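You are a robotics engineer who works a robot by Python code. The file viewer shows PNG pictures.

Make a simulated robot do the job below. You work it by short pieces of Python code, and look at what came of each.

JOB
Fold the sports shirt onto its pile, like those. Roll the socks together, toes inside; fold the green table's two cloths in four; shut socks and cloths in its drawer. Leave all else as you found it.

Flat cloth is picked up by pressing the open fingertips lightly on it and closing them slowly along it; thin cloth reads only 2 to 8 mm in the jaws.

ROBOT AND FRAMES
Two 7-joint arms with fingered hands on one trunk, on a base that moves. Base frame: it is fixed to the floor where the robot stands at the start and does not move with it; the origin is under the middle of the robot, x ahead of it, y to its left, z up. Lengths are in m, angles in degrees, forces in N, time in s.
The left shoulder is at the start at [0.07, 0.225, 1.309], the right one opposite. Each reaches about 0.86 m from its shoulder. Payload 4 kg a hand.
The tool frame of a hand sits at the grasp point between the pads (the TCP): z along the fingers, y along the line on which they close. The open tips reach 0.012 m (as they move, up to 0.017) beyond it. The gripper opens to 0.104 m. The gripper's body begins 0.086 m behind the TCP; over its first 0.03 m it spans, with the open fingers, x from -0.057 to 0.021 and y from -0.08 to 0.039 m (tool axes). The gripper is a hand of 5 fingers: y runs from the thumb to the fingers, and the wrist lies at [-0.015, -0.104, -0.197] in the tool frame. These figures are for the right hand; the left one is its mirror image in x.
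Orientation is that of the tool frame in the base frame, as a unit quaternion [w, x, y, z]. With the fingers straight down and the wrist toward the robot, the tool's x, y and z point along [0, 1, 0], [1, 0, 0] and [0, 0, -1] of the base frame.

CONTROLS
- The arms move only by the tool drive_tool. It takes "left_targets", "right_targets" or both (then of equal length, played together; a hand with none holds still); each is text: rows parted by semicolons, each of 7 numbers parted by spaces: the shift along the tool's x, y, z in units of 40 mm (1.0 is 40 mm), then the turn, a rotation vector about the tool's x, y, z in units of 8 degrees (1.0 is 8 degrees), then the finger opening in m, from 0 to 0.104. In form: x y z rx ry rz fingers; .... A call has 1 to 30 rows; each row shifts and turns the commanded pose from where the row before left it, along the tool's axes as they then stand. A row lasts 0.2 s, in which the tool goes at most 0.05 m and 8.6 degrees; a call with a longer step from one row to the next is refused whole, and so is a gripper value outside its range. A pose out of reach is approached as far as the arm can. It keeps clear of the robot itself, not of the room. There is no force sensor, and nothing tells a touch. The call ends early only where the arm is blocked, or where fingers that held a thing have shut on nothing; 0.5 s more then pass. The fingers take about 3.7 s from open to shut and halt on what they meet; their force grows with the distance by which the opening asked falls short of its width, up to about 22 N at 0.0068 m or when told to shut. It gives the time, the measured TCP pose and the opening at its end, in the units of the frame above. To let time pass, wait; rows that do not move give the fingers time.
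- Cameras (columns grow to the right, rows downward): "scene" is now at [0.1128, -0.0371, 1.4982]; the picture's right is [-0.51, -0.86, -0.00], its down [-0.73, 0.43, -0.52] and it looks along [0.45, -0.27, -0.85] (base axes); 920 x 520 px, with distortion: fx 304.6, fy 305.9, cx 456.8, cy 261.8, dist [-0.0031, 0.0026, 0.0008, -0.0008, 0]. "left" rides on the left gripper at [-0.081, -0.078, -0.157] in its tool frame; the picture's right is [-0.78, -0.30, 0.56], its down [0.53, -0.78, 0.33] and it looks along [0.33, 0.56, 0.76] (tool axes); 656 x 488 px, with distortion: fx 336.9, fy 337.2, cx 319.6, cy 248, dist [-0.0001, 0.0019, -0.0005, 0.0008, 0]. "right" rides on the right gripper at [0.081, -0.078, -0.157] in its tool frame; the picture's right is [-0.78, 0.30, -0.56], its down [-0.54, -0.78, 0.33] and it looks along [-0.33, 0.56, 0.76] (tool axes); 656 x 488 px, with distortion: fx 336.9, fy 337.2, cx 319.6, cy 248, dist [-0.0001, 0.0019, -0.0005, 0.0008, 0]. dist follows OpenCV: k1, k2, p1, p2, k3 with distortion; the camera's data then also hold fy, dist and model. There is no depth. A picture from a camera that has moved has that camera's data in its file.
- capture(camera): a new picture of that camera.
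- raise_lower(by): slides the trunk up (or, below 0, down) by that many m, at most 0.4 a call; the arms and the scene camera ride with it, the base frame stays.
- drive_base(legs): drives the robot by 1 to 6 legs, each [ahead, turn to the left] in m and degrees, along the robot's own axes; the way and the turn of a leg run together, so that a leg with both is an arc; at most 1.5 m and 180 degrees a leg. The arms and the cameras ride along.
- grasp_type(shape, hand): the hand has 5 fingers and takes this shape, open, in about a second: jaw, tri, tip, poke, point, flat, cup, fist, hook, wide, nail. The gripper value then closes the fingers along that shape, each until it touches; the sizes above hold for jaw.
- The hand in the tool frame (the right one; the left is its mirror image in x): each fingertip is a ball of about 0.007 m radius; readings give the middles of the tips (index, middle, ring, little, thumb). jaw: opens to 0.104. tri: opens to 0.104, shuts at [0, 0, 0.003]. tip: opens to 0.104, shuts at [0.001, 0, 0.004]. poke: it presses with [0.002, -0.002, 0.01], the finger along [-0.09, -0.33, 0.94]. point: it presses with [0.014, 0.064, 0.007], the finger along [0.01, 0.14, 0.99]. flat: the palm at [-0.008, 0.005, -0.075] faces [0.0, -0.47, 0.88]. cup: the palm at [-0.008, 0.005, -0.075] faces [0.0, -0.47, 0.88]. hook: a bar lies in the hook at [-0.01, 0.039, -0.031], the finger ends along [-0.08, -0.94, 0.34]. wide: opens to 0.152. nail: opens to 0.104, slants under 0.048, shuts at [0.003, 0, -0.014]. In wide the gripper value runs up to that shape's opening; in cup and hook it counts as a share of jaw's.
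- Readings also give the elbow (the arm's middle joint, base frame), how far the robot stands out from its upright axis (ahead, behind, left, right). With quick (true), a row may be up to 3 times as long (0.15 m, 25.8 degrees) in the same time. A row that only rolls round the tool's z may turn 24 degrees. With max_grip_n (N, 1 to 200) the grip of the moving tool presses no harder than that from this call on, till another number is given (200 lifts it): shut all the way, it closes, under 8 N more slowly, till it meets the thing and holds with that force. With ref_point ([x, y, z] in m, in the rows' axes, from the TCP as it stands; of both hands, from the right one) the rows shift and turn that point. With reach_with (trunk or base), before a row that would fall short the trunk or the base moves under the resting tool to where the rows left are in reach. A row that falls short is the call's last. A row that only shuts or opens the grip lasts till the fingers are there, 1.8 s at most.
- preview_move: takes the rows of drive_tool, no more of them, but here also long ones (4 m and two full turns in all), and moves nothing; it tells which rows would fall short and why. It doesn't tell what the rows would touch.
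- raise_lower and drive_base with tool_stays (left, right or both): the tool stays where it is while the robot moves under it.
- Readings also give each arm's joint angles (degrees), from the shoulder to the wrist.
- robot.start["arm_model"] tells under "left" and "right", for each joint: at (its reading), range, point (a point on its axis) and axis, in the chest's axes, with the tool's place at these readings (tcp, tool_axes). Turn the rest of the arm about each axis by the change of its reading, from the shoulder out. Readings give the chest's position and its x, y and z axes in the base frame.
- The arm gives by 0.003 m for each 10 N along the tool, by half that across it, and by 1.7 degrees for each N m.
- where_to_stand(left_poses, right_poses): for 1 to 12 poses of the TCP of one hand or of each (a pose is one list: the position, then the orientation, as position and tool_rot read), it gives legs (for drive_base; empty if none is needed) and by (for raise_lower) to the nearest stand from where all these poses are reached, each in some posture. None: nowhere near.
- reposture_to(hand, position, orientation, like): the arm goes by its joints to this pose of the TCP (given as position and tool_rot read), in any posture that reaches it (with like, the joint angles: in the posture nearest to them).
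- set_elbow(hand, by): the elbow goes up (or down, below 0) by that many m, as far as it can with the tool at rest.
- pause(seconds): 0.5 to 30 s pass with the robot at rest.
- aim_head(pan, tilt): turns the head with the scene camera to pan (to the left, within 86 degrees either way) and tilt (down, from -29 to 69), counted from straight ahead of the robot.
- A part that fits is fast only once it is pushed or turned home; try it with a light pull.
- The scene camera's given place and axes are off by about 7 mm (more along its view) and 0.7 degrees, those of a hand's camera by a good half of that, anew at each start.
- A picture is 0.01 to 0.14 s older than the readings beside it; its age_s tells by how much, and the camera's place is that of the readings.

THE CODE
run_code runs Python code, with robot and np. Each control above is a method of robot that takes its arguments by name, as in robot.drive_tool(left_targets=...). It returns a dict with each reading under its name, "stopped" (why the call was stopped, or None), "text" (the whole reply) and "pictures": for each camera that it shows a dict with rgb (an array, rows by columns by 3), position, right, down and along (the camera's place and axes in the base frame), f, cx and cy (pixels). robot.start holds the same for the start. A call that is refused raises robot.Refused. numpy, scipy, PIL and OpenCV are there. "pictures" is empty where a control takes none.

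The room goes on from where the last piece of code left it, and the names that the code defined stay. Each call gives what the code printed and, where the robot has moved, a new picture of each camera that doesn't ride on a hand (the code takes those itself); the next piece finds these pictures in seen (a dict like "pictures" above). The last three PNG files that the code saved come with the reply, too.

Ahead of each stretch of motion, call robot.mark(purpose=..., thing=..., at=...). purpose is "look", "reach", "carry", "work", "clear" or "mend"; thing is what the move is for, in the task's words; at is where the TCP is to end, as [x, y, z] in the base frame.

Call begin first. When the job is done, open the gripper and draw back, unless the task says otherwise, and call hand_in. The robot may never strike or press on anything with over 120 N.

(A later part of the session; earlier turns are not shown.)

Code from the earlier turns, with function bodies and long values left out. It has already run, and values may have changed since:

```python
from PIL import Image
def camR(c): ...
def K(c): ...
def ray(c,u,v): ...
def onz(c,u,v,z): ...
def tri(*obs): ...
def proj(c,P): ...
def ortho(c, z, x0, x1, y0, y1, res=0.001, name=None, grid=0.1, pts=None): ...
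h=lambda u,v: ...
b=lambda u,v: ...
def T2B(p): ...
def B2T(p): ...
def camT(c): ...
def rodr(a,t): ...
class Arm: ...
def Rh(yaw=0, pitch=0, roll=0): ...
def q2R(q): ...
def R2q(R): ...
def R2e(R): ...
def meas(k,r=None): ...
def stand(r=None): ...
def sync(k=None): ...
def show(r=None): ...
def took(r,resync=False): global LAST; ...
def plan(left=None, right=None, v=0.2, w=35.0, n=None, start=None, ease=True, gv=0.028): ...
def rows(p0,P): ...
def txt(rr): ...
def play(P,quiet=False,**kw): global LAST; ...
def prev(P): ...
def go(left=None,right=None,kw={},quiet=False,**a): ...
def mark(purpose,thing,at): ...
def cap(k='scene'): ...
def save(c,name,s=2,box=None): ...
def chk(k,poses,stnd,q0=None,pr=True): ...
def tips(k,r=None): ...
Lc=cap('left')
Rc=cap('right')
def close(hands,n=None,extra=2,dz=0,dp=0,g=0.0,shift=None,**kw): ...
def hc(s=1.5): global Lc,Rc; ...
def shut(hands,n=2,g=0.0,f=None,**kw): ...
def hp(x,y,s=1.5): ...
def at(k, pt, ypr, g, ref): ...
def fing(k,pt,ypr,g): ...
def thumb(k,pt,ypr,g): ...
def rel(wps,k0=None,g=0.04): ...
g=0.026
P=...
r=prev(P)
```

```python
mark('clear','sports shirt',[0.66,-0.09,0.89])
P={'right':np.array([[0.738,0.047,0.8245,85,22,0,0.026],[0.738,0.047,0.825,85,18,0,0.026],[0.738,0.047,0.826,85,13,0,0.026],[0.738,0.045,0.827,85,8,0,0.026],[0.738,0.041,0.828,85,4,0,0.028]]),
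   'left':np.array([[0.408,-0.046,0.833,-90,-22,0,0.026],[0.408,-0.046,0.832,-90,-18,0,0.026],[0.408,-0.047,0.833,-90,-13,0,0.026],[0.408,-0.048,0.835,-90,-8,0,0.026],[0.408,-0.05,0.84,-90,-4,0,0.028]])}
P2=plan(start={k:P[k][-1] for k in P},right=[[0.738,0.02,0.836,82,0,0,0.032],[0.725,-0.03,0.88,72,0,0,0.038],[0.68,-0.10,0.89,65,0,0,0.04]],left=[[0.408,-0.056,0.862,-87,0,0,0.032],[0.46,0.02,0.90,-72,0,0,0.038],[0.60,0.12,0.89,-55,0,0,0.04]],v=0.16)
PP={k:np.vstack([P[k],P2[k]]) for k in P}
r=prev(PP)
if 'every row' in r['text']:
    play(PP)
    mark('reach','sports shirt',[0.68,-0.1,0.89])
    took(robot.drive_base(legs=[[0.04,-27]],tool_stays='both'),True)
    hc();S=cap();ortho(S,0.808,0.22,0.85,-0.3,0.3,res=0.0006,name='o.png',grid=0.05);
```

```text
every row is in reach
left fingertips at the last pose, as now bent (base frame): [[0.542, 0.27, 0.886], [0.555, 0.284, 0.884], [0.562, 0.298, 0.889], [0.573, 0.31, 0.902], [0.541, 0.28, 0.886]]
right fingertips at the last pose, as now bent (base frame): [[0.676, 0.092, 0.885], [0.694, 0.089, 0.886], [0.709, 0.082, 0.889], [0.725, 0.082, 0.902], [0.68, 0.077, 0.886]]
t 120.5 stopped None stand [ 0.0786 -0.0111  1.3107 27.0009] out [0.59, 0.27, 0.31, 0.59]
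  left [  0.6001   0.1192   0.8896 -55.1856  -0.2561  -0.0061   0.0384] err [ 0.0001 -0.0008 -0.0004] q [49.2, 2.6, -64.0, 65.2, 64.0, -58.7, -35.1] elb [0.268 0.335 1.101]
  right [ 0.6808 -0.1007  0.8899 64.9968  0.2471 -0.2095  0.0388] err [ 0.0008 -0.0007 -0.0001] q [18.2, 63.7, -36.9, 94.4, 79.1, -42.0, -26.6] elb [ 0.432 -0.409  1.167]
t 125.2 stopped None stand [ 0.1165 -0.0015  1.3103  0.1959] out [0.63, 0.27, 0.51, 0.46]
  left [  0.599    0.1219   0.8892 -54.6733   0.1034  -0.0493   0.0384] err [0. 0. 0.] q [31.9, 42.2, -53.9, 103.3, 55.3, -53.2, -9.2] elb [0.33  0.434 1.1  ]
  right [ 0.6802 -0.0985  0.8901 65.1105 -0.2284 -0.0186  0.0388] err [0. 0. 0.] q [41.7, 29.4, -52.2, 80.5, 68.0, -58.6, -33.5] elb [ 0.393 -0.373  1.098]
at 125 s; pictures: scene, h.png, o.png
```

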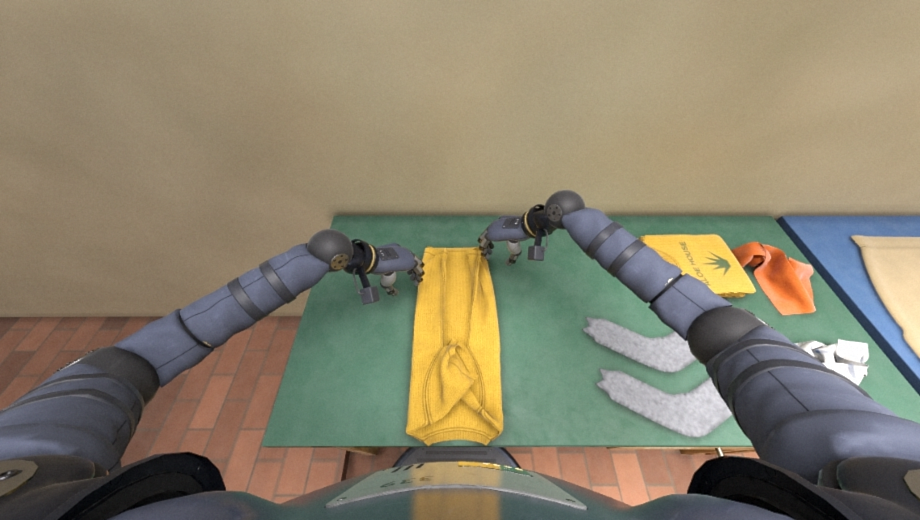

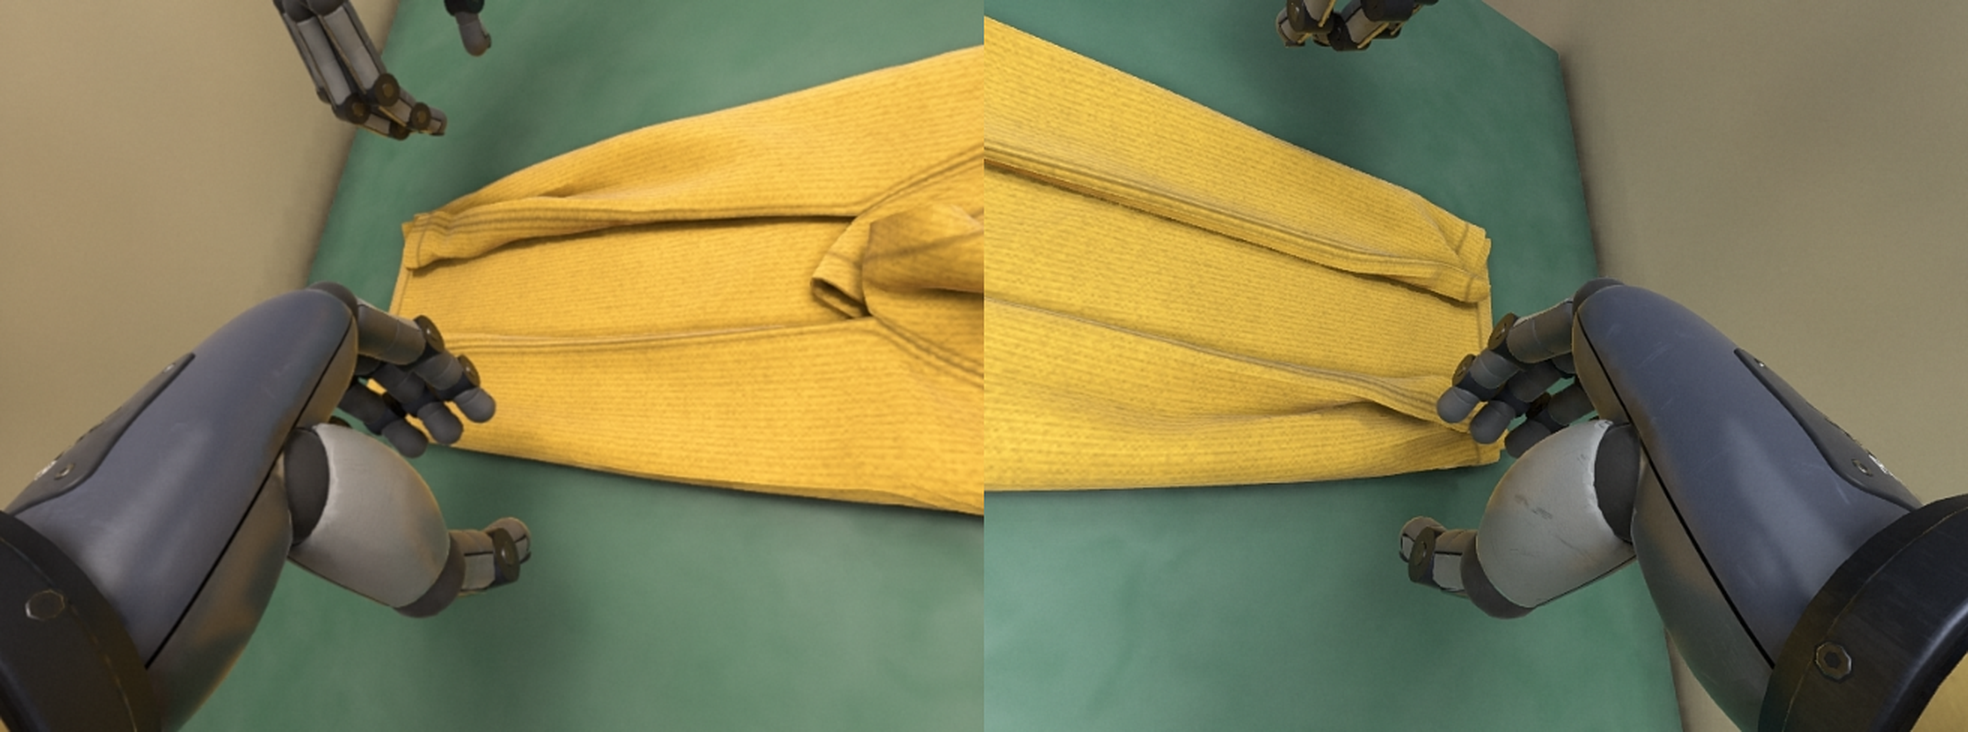

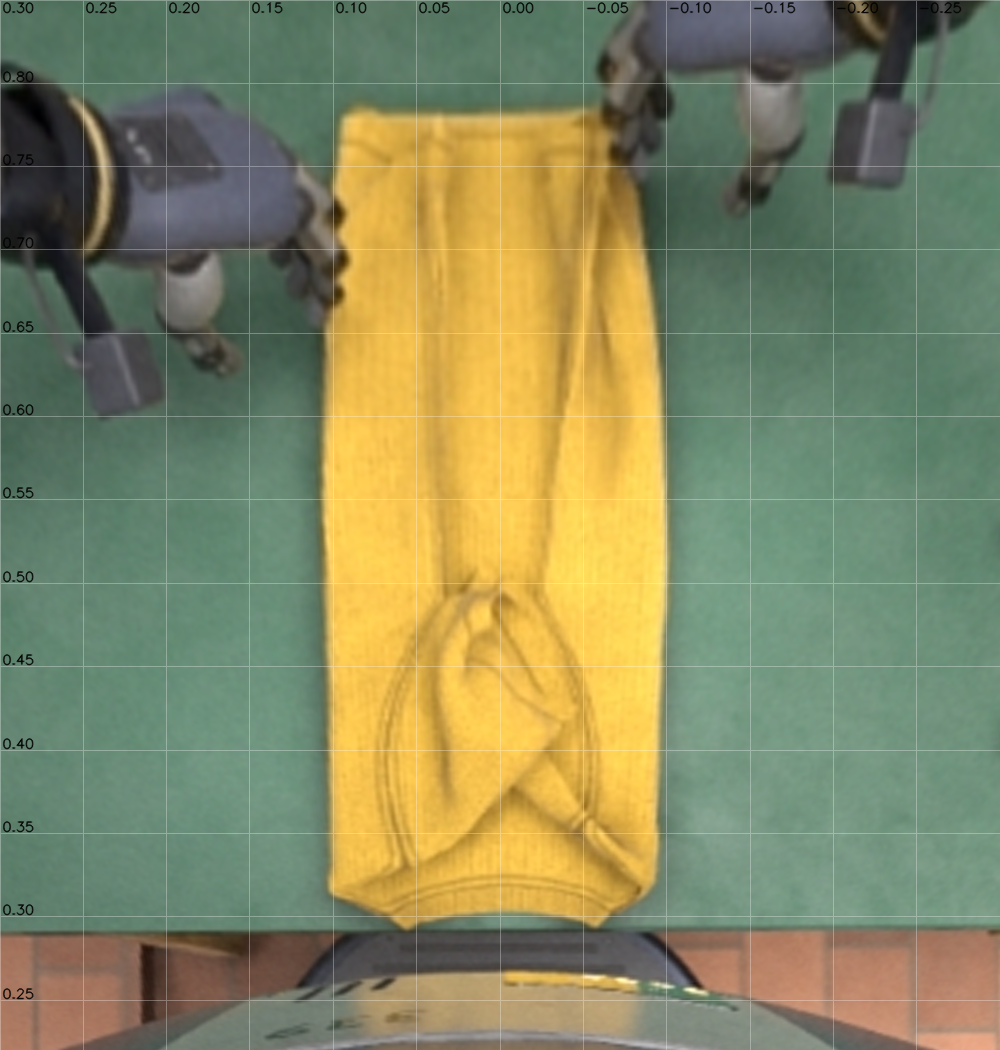

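```python
print(onz(*hp(1488,236),0.806),onz(*hp(1497,461),0.806),onz(*hp(403,224),0.806))
g=0.038
mark('reach','sports shirt',[0.745,-0.063,0.811])
P=plan(left=[[0.715,0.09,0.87,-68,0,0,g],[0.744,0.079,0.835,-70,0,0,g]],right=[[0.73,-0.074,0.865,69,0,0,g],[0.744,-0.064,0.835,70,0,0,g]],v=0.12)
r=prev(P)
if 'every row' in r['text']:
    play(P);hc()
    a=ortho(Lc,0.806,0.62,0.85,-0.14,0.16,res=0.0004,grid=0.05,pts=np.vstack([tips('left'),tips('right')]));b_=ortho(Rc,0.806,0.62,0.85,-0.14,0.16,res=0.0004,grid=0.05,pts=np.vstack([tips('left'),tips('right')]))
    Image.fromarray(np.hstack([a,b_])).save('o.png')
```

```text
[0.7724 0.0915 0.806 ] [ 0.7639 -0.0756  0.806 ] [ 0.7865 -0.0714  0.806 ]
every row is in reach
left fingertips at the last pose, as now bent (base frame): [[0.706, 0.251, 0.831], [0.72, 0.261, 0.831], [0.733, 0.269, 0.835], [0.747, 0.278, 0.847], [0.679, 0.298, 0.832]]
right fingertips at the last pose, as now bent (base frame): [[0.73, 0.165, 0.831], [0.747, 0.164, 0.831], [0.764, 0.164, 0.834], [0.779, 0.164, 0.847], [0.733, 0.111, 0.832]]
t 127.7 stopped None stand [ 0.1166 -0.0016  1.3103  0.2069] out [0.7, 0.27, 0.37, 0.36]
  left [  0.7435   0.0786   0.8351 -69.9618   0.1481  -0.2883   0.0382] err [-0.0005 -0.0004  0.0001] q [50.0, 13.9, -54.1, 45.3, 79.1, -55.3, -60.0] elb [0.441 0.288 1.111]
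  right [ 0.744  -0.0643  0.8345 69.929  -0.1235  0.2246  0.0389] err [ 0.     -0.0003 -0.0005] q [49.1, 11.9, -51.6, 45.1, 75.1, -55.6, -58.3] elb [ 0.442 -0.278  1.106]
at 128 s; pictures: scene, h.png, o.png
```

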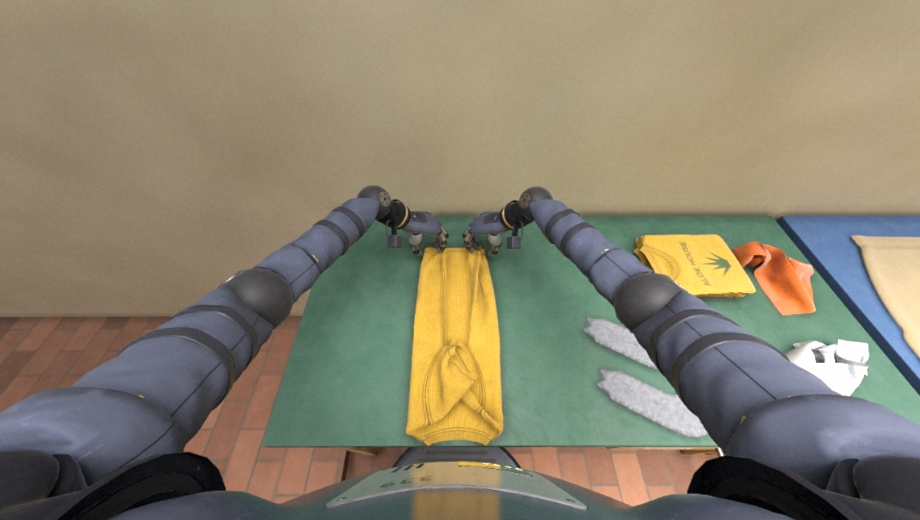

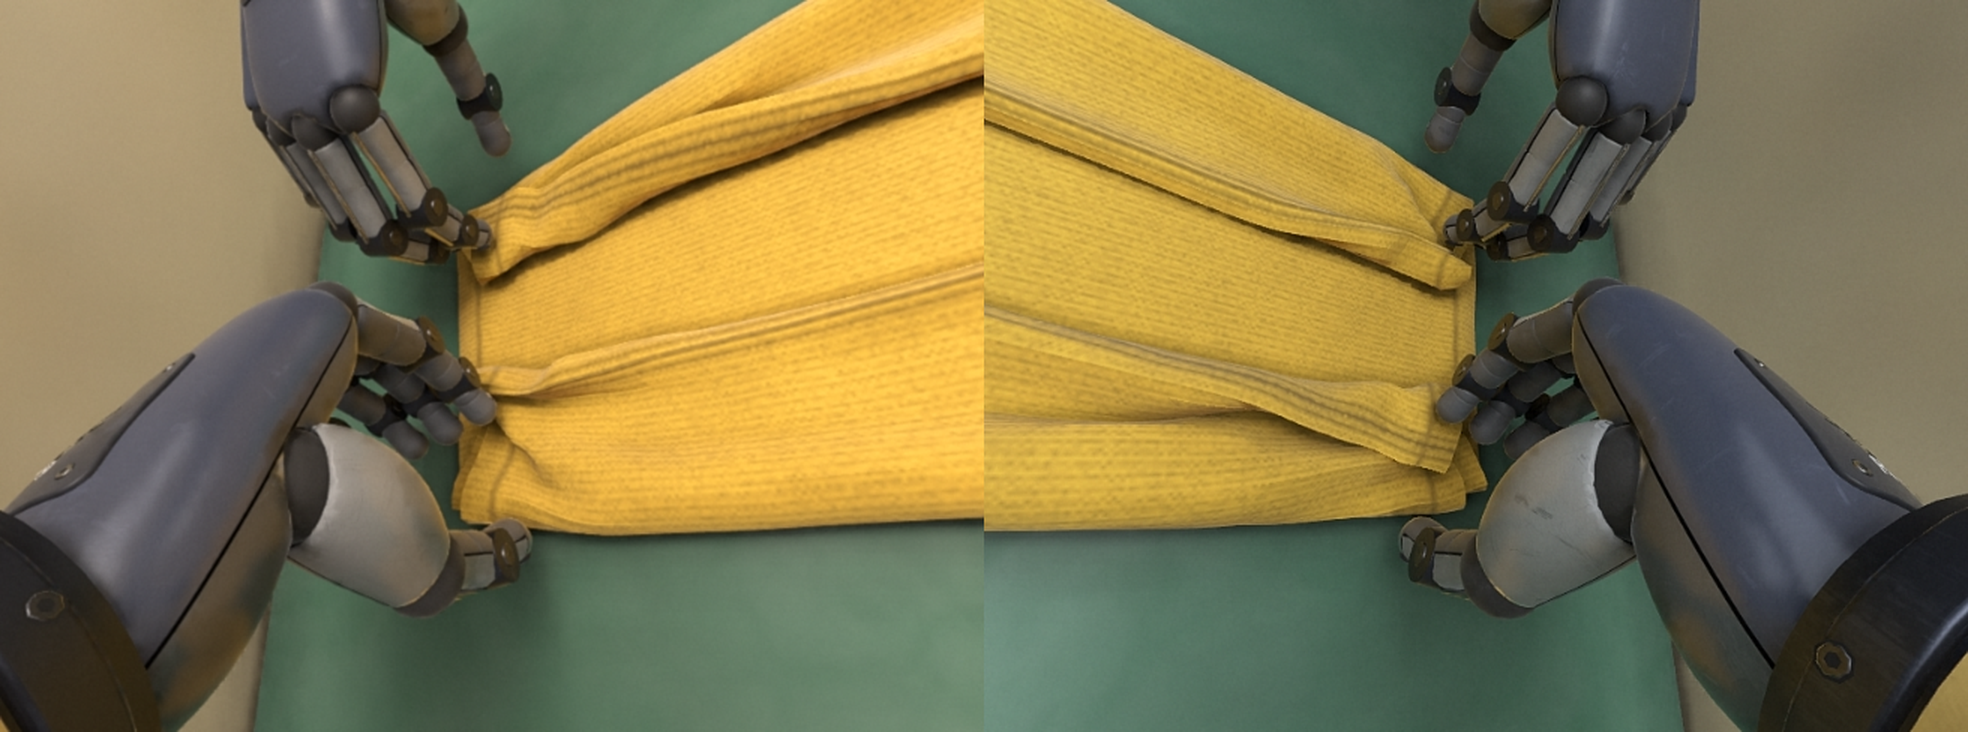

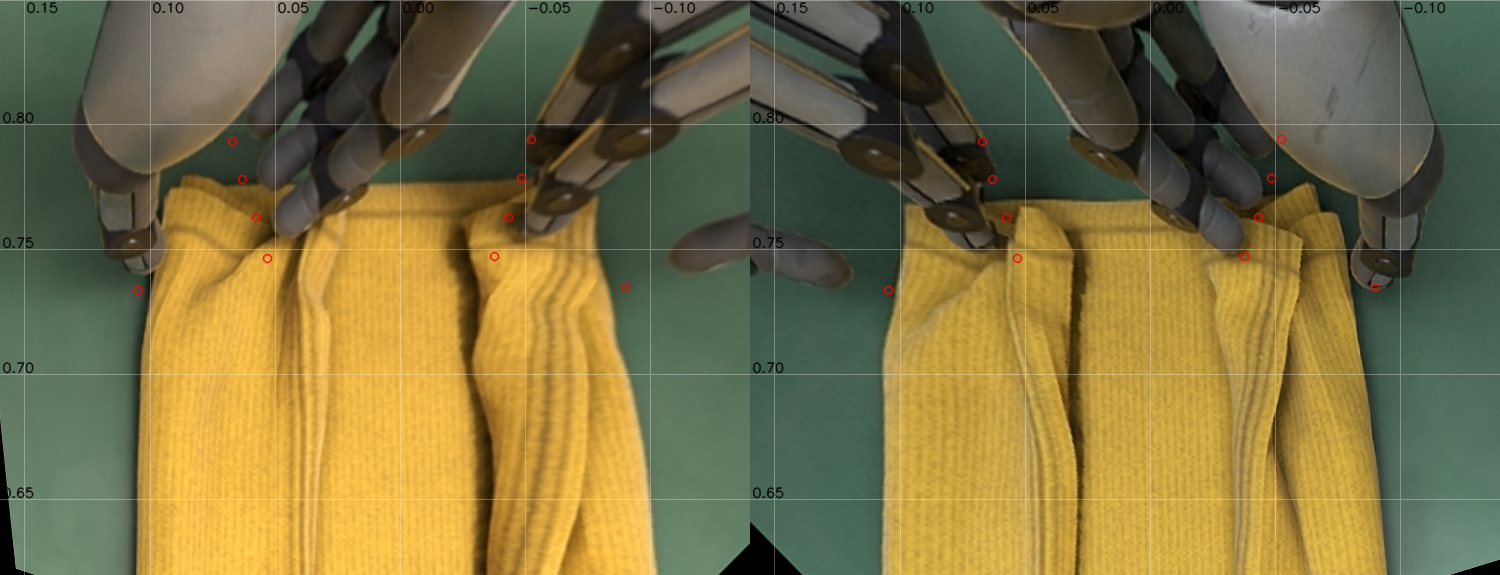

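```python
go(left=[[0.743,0.081,0.8112,-70,0,0,g]],right=[[0.743,-0.064,0.8112,70,0,0,g]],v=0.05,quiet=True)
shut(['left','right'],n=2,f=7.5)
mark('work','sports shirt',[0.345,-0.07,0.84])
go(left=[[0.738,0.081,0.84,-70,0,0,0],[0.70,0.082,0.895,-70,0,3,0]],right=[[0.738,-0.065,0.84,70,0,0,0],[0.70,-0.067,0.895,70,0,-3,0]],v=0.09)
hc()
```

```text
t 131.8 stopped None stand [ 0.1148 -0.0016  1.3103  0.2014] out [0.69, 0.27, 0.35, 0.34]
  left [  0.7432   0.078    0.8159 -69.9621   0.4715  -0.0312   0.    ] err [ 0.0002 -0.003   0.0047] q [49.4, 11.5, -53.0, 39.6, 80.3, -53.6, -65.1] elb [0.441 0.275 1.107]
  right [ 0.7441 -0.0616  0.8165 69.8142  0.3436  0.0138  0.    ] err [0.0011 0.0024 0.0053] q [48.9, 9.4, -50.6, 39.5, 76.3, -53.7, -63.1] elb [ 0.442 -0.264  1.104]
left tips [[-0.0066, 0.0137, 0.0029], [0.0125, 0.004, 0.0062], [0.0271, 0.0045, -0.0003], [0.0433, 0.0058, -0.0111], [-0.0008, -0.0017, 0.003]]
right tips [[0.0061, 0.0138, 0.0041], [-0.0108, 0.0042, 0.0065], [-0.0277, -0.0004, 0.0009], [-0.0423, 0.002, -0.0125], [0.0006, -0.005, 0.0034]]
t 133.9 stopped None stand [ 0.1166 -0.0015  1.3104  0.2069] out [0.65, 0.27, 0.44, 0.43]
  left [  0.6996   0.0819   0.8945 -69.9586  -0.1402   2.9333   0.    ] err [-0.0004 -0.0001 -0.0005] q [46.9, 26.6, -57.1, 75.3, 71.2, -57.0, -39.5] elb [0.414 0.358 1.112]
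  right [ 0.7003 -0.0668  0.895  69.8199  0.229  -2.8579  0.    ] err [ 0.0003  0.0002 -0.    ] q [45.1, 24.0, -53.8, 75.1, 67.6, -58.5, -38.6] elb [ 0.414 -0.345  1.101]
at 134 s; pictures: scene, h.png
```

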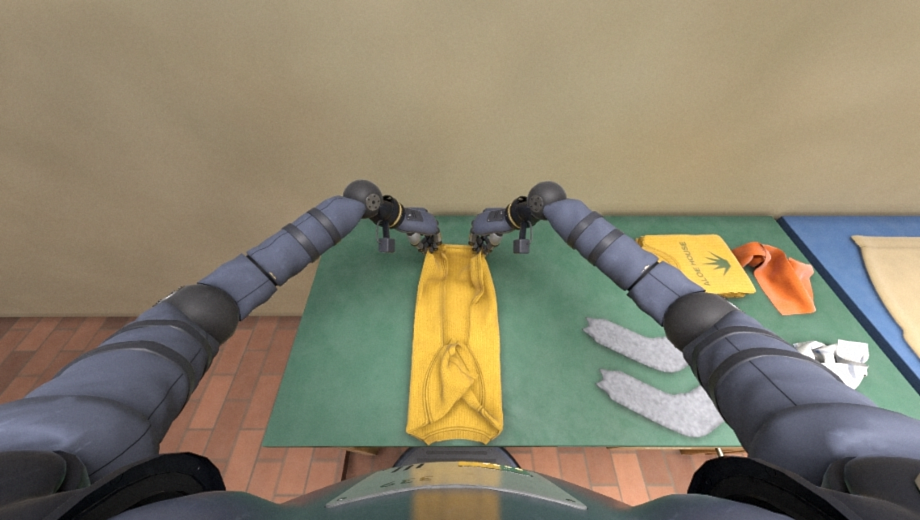

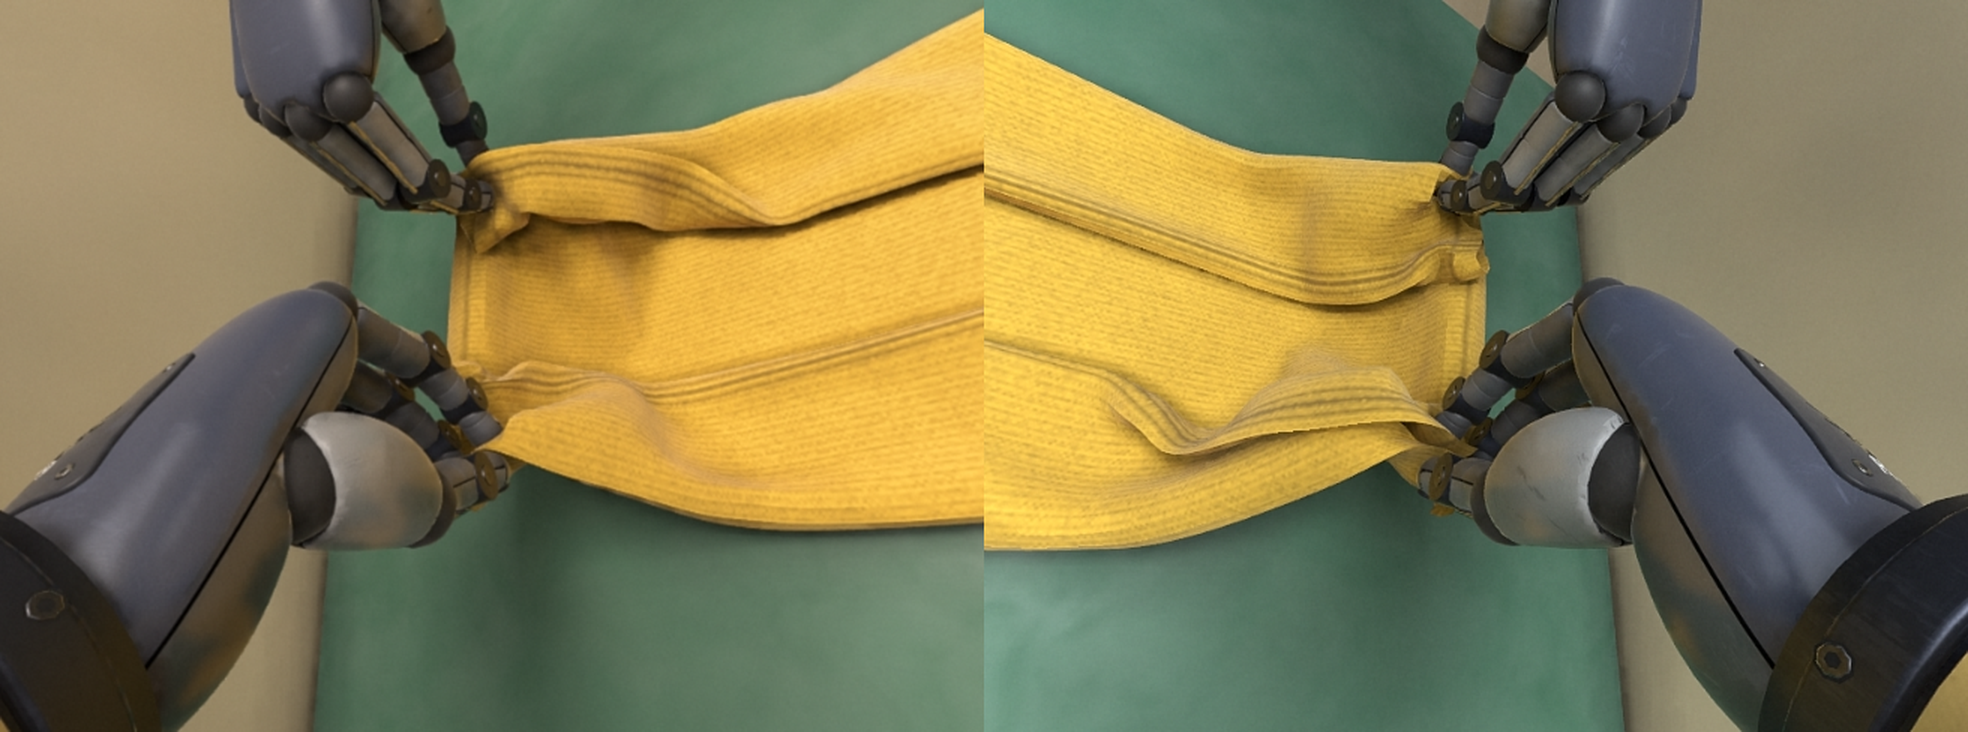

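```python
P=plan(left=[[0.62,0.081,0.945,-70,0,6,0],[0.53,0.081,0.955,-70,0,10,0],[0.43,0.08,0.92,-70,0,12,0],[0.375,0.08,0.875,-70,0,14,0],[0.352,0.08,0.84,-70,0,15,0]],
       right=[[0.62,-0.068,0.945,70,0,-6,0],[0.53,-0.069,0.955,70,0,-10,0],[0.43,-0.07,0.92,70,0,-12,0],[0.375,-0.07,0.875,70,0,-14,0],[0.352,-0.07,0.84,70,0,-15,0]],v=0.11)
r=prev(P)
if 'every row' in r['text']:
    play(P);hc();S=cap();ortho(S,0.812,0.22,0.65,-0.25,0.25,res=0.0005,name='o.png',grid=0.05);
```

```text
every row is in reach
left fingertips at the last pose, as now bent (base frame): [[0.322, 0.157, 0.836], [0.33, 0.176, 0.838], [0.341, 0.183, 0.847], [0.352, 0.189, 0.863], [0.316, 0.171, 0.838]]
right fingertips at the last pose, as now bent (base frame): [[0.354, 0.042, 0.836], [0.37, 0.031, 0.837], [0.385, 0.025, 0.847], [0.396, 0.027, 0.863], [0.356, 0.024, 0.837]]
t 138.8 stopped None stand [ 0.1164 -0.0014  1.3105  0.2069] out [0.29, 0.27, 0.53, 0.52]
  left [  0.3518   0.0794   0.8403 -70.0741   0.229   14.6391   0.    ] err [-0.0002 -0.0006  0.0003] q [0.7, 49.0, -69.2, 131.8, -2.6, -49.4, 7.1] elb [0.195 0.461 1.08 ]
  right [  0.3515  -0.0694   0.8404  70.1363   0.0969 -14.9432   0.    ] err [-0.0005  0.0006  0.0004] q [-2.5, 45.6, -66.4, 131.5, -3.2, -51.4, 4.1] elb [ 0.185 -0.449  1.067]
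at 139 s; pictures: scene, h.png, o.png
```

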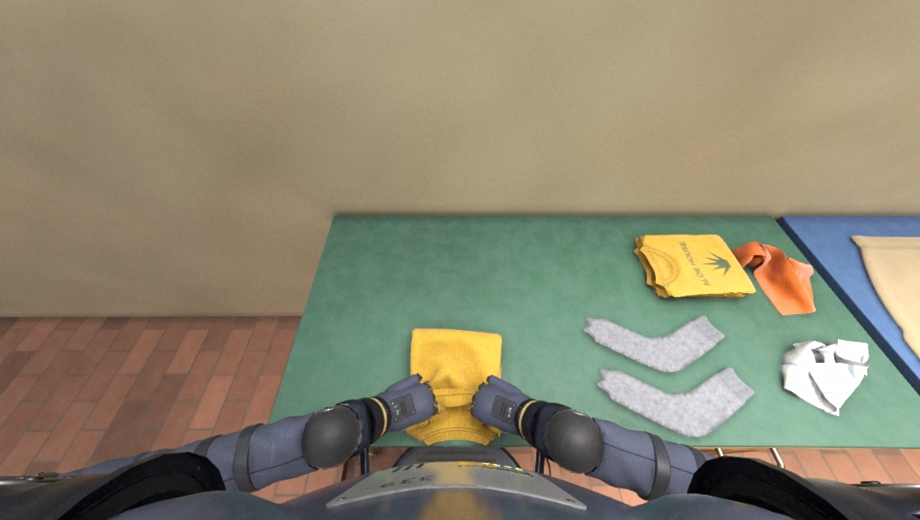

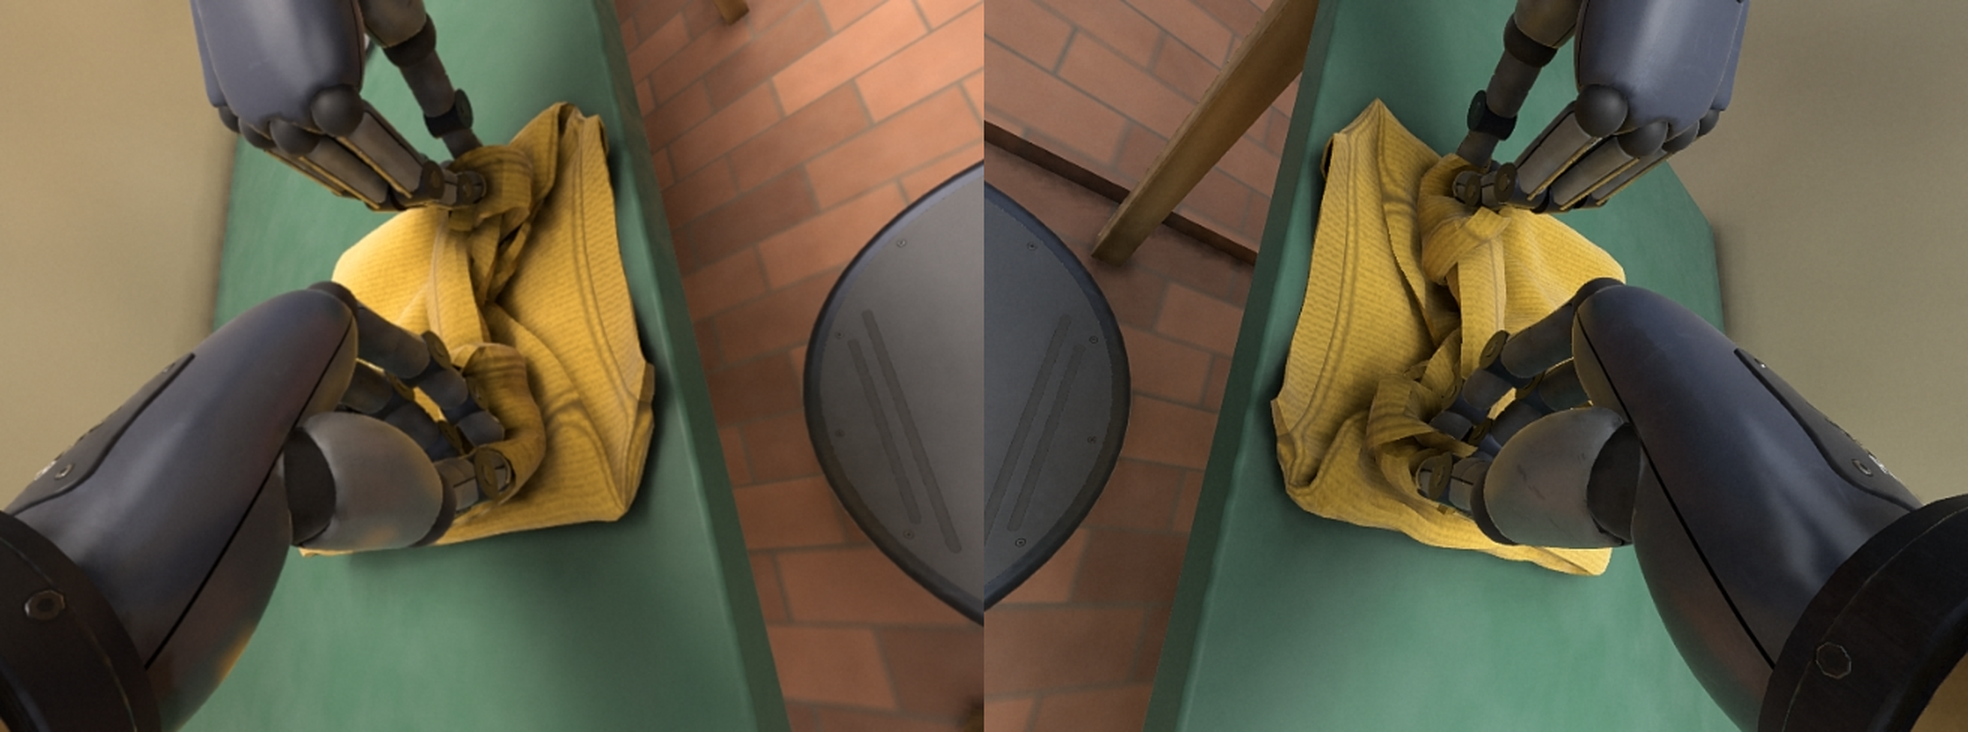

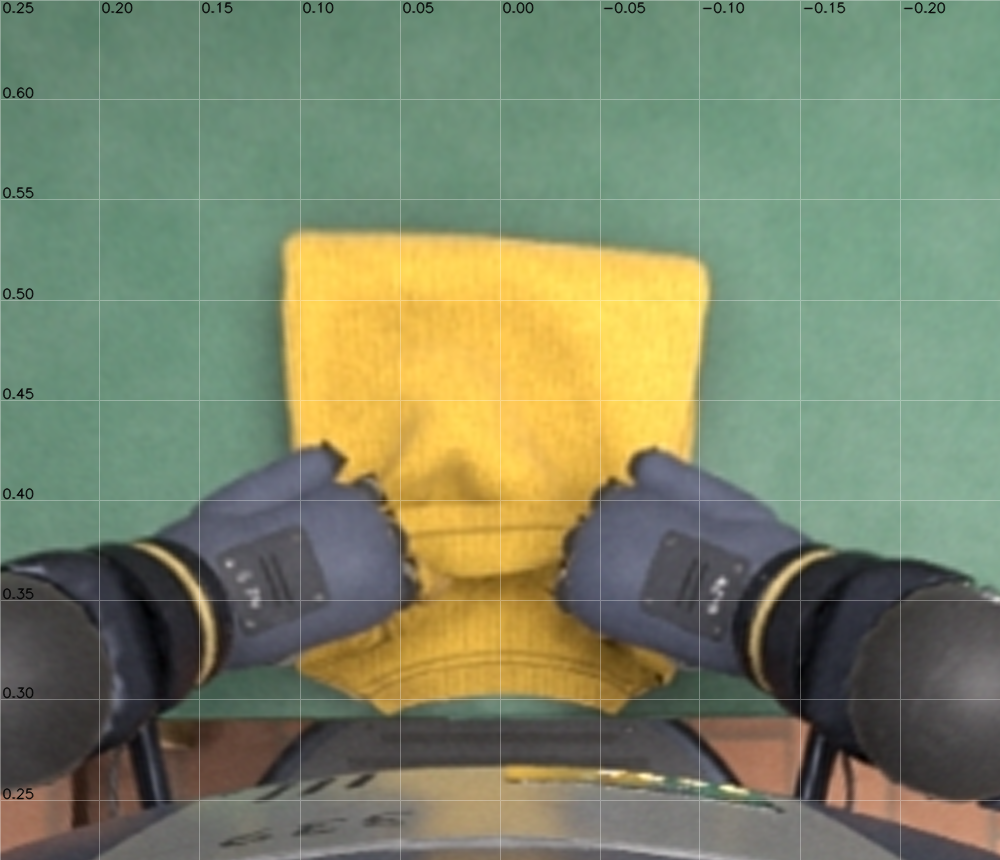

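```python
P=plan(left=[[0.362,0.081,0.846,-70,0,20,0],[0.368,0.082,0.838,-70,0,24,0]],right=[[0.372,-0.071,0.846,70,0,-20,0],[0.385,-0.072,0.838,70,0,-24,0]],v=0.05)
P1={k:np.repeat(np.r_[P[k][-1][:6],0.03][None],1,0) for k in P}
P2=plan(start={k:P1[k][-1] for k in P},left=[[0.368,0.086,0.875,-68,0,18,0.034],[0.43,0.11,0.91,-55,0,6,0.04],[0.49,0.10,0.89,-42,0,0,0.046]],right=[[0.385,-0.076,0.875,68,0,-18,0.034],[0.435,-0.10,0.91,55,0,-6,0.04],[0.485,-0.09,0.89,42,0,0,0.046]],v=0.15)
r=prev({k:np.vstack([P[k],P1[k],P2[k]]) for k in P})
if 'every row' in r['text']:
    play(P,quiet=True)
    mark('clear','sports shirt',[0.485,-0.09,0.89])
    play({k:np.vstack([P1[k],P2[k]]) for k in P});hc();S=cap();ortho(S,0.812,0.22,0.65,-0.25,0.25,res=0.0005,name='o.png',grid=0.05);
```

```text
every row is in reach
left fingertips at the last pose, as now bent (base frame): [[0.455, 0.216, 0.887], [0.454, 0.237, 0.884], [0.461, 0.25, 0.89], [0.47, 0.264, 0.902], [0.443, 0.227, 0.888]]
right fingertips at the last pose, as now bent (base frame): [[0.494, 0.059, 0.887], [0.503, 0.041, 0.884], [0.515, 0.029, 0.89], [0.529, 0.022, 0.902], [0.488, 0.041, 0.887]]
t 143.4 stopped None stand [ 0.1164 -0.0016  1.3107  0.2069] out [0.44, 0.27, 0.52, 0.51]
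  left [  0.4905   0.0994   0.8904 -42.0024  -0.2181  -0.1344   0.0456] err [ 0.0005 -0.0006  0.0004] q [14.3, 44.2, -51.9, 125.5, 25.7, -60.6, 20.8] elb [0.258 0.443 1.074]
  right [ 0.4848 -0.0899  0.8898 41.8799 -0.1742  0.1879  0.0442] err [-0.0002  0.0001 -0.0002] q [11.3, 41.1, -49.6, 126.2, 23.4, -63.1, 19.6] elb [ 0.251 -0.431  1.06 ]
at 143 s; pictures: scene, h.png, o.png
```

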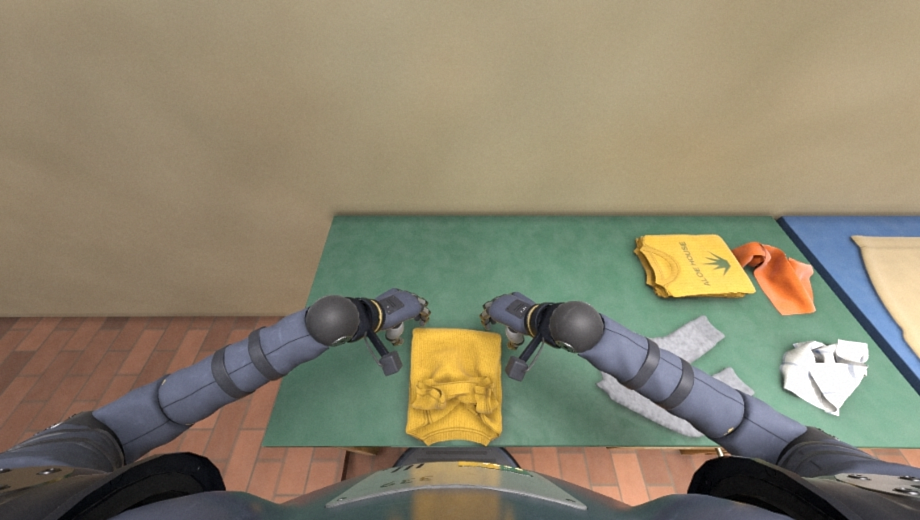

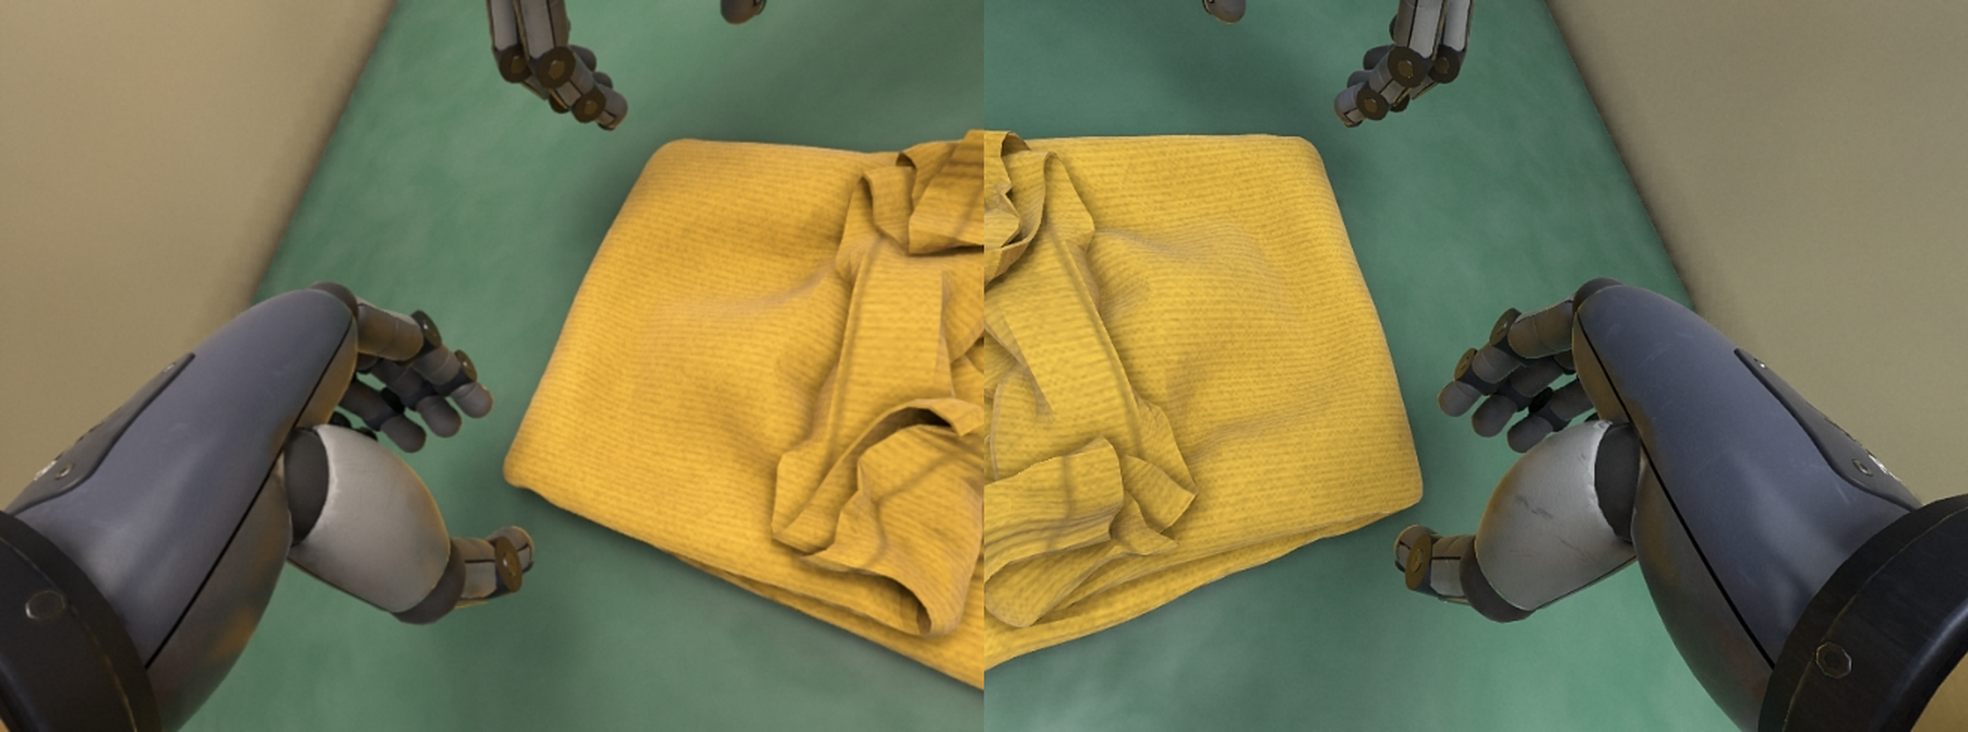

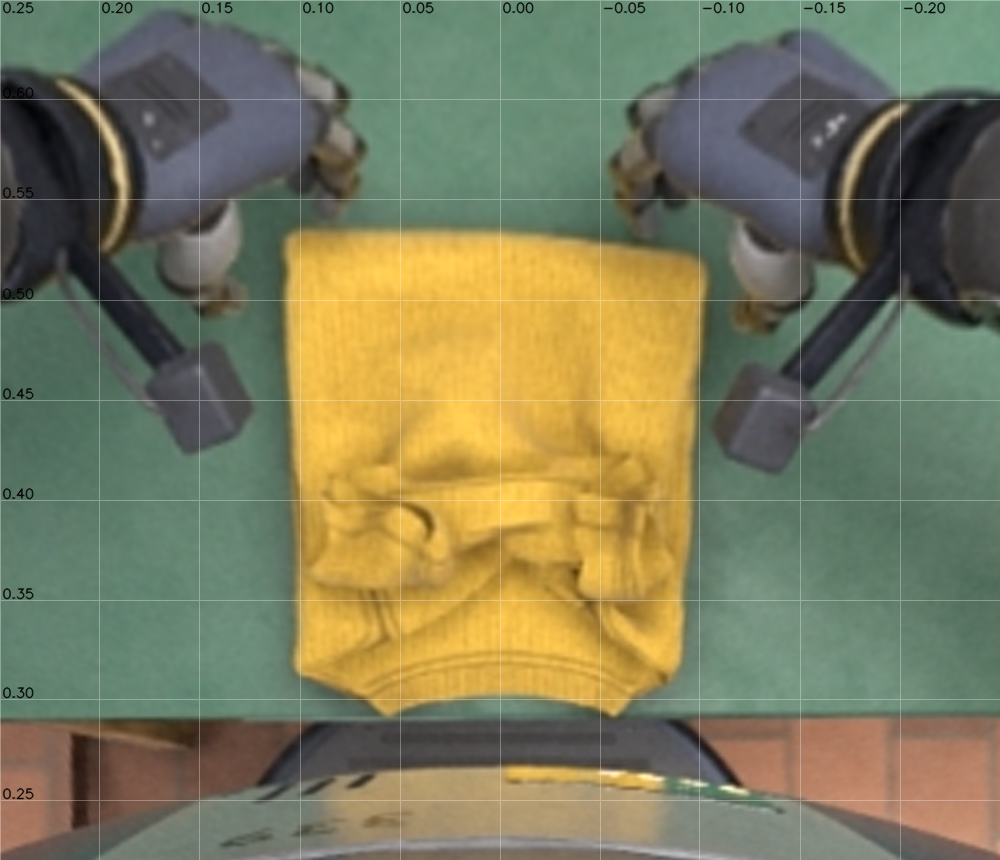

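```python
print(tri(hp(668,140),hp(1420,497)),tri(hp(505,477),hp(1305,137)))
sB=[0.12,-0.72,1.25,15]
chk('left',[[0.655,-0.53,1.14,25,15,0],[0.655,-0.64,0.98,28,10,0],[0.655,-0.745,0.85,30,10,0]],sB);
chk('right',[[0.79,-0.53,1.14,80,20,0],[0.79,-0.64,0.98,82,20,0],[0.79,-0.745,0.85,85,20,0]],sB);
g=0.05
P=plan(left=[[0.512,0.075,0.85,-38,0,0,g],[0.513,0.073,0.84,-38,0,0,g]],right=[[0.502,-0.069,0.85,20,0,0,g],[0.503,-0.068,0.84,18,0,0,g]],v=0.08)
r=prev(P)
if 'every row' in r['text']:
    mark('reach','sports shirt',[0.503,-0.068,0.811])
    play(P);hc()
    a=ortho(Lc,0.812,0.4,0.6,-0.14,0.16,res=0.0004,grid=0.05,pts=np.vstack([tips('left'),tips('right')]));b_=ortho(Rc,0.812,0.4,0.6,-0.14,0.16,res=0.0004,grid=0.05,pts=np.vstack([tips('left'),tips('right')]))
    Image.fromarray(np.hstack([a,b_])).save('o.png')
```

```text
(array([ 0.5062, -0.1003,  0.8186]), [0.0013, 0.0013]) (array([0.5142, 0.1025, 0.8318]), [0.0024, 0.0024])
left [ 0.655 -0.53   1.14  25.    15.     0.   ] err 0.000 0.0 d 0.397 [  79.   21.  -69.  111.   31. -108.   78.] elb [ 0.4  -0.31  1.2 ]
left [ 0.655 -0.64   0.98  28.    10.     0.   ] err 0.000 0.0 d 0.458 [ 77.   5. -93.  96.  31. -99. 102.] elb [ 0.44 -0.39  1.17]
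left [ 0.655 -0.745  0.85  30.    10.     0.   ] err 0.000 0.0 d 0.557 [ 52. -15. -88.  67.   5. -93.  98.] elb [ 0.4  -0.52  1.06]
right [ 0.79 -0.53  1.14 80.   20.    0.  ] err 0.000 0.0 d 0.577 [ 74.  13. -45.  59.  83. -65. -34.] elb [ 0.57 -0.89  1.17]
right [ 0.79 -0.64  0.98 82.   20.    0.  ] err 0.000 0.0 d 0.561 [ 54.  25. -40.  65.  89. -62. -53.] elb [ 0.53 -0.97  1.08]
right [ 0.79  -0.745  0.85  85.    20.     0.   ] err 0.000 0.0 d 0.600 [ 44.  26. -29.  49.  94. -68. -82.] elb [ 0.49 -0.99  1.04]
every row is in reach
left fingertips at the last pose, as now bent (base frame): [[0.5, 0.191, 0.836], [0.506, 0.207, 0.836], [0.513, 0.222, 0.84], [0.521, 0.235, 0.852], [0.447, 0.219, 0.837]]
right fingertips at the last pose, as now bent (base frame): [[0.524, 0.091, 0.836], [0.534, 0.077, 0.836], [0.544, 0.064, 0.839], [0.553, 0.052, 0.852], [0.478, 0.053, 0.837]]
t 145.1 stopped None stand [ 0.1166 -0.0014  1.3104  0.2069] out [0.47, 0.27, 0.48, 0.44]
  left [  0.5124   0.0725   0.8399 -38.0292  -0.159   -0.0315   0.0496] err [-0.0006 -0.0005 -0.0001] q [14.1, 35.8, -54.7, 114.5, 18.1, -57.4, 23.3] elb [0.263 0.404 1.045]
  right [ 0.5031 -0.0683  0.8402 17.9382 -0.0542  0.101   0.0489] err [ 0.0001 -0.0003  0.0002] q [3.6, 26.6, -48.0, 117.1, -1.7, -68.6, 38.5] elb [ 0.22 -0.36  1.01]
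at 145 s; pictures: scene, h.png, o.png
```

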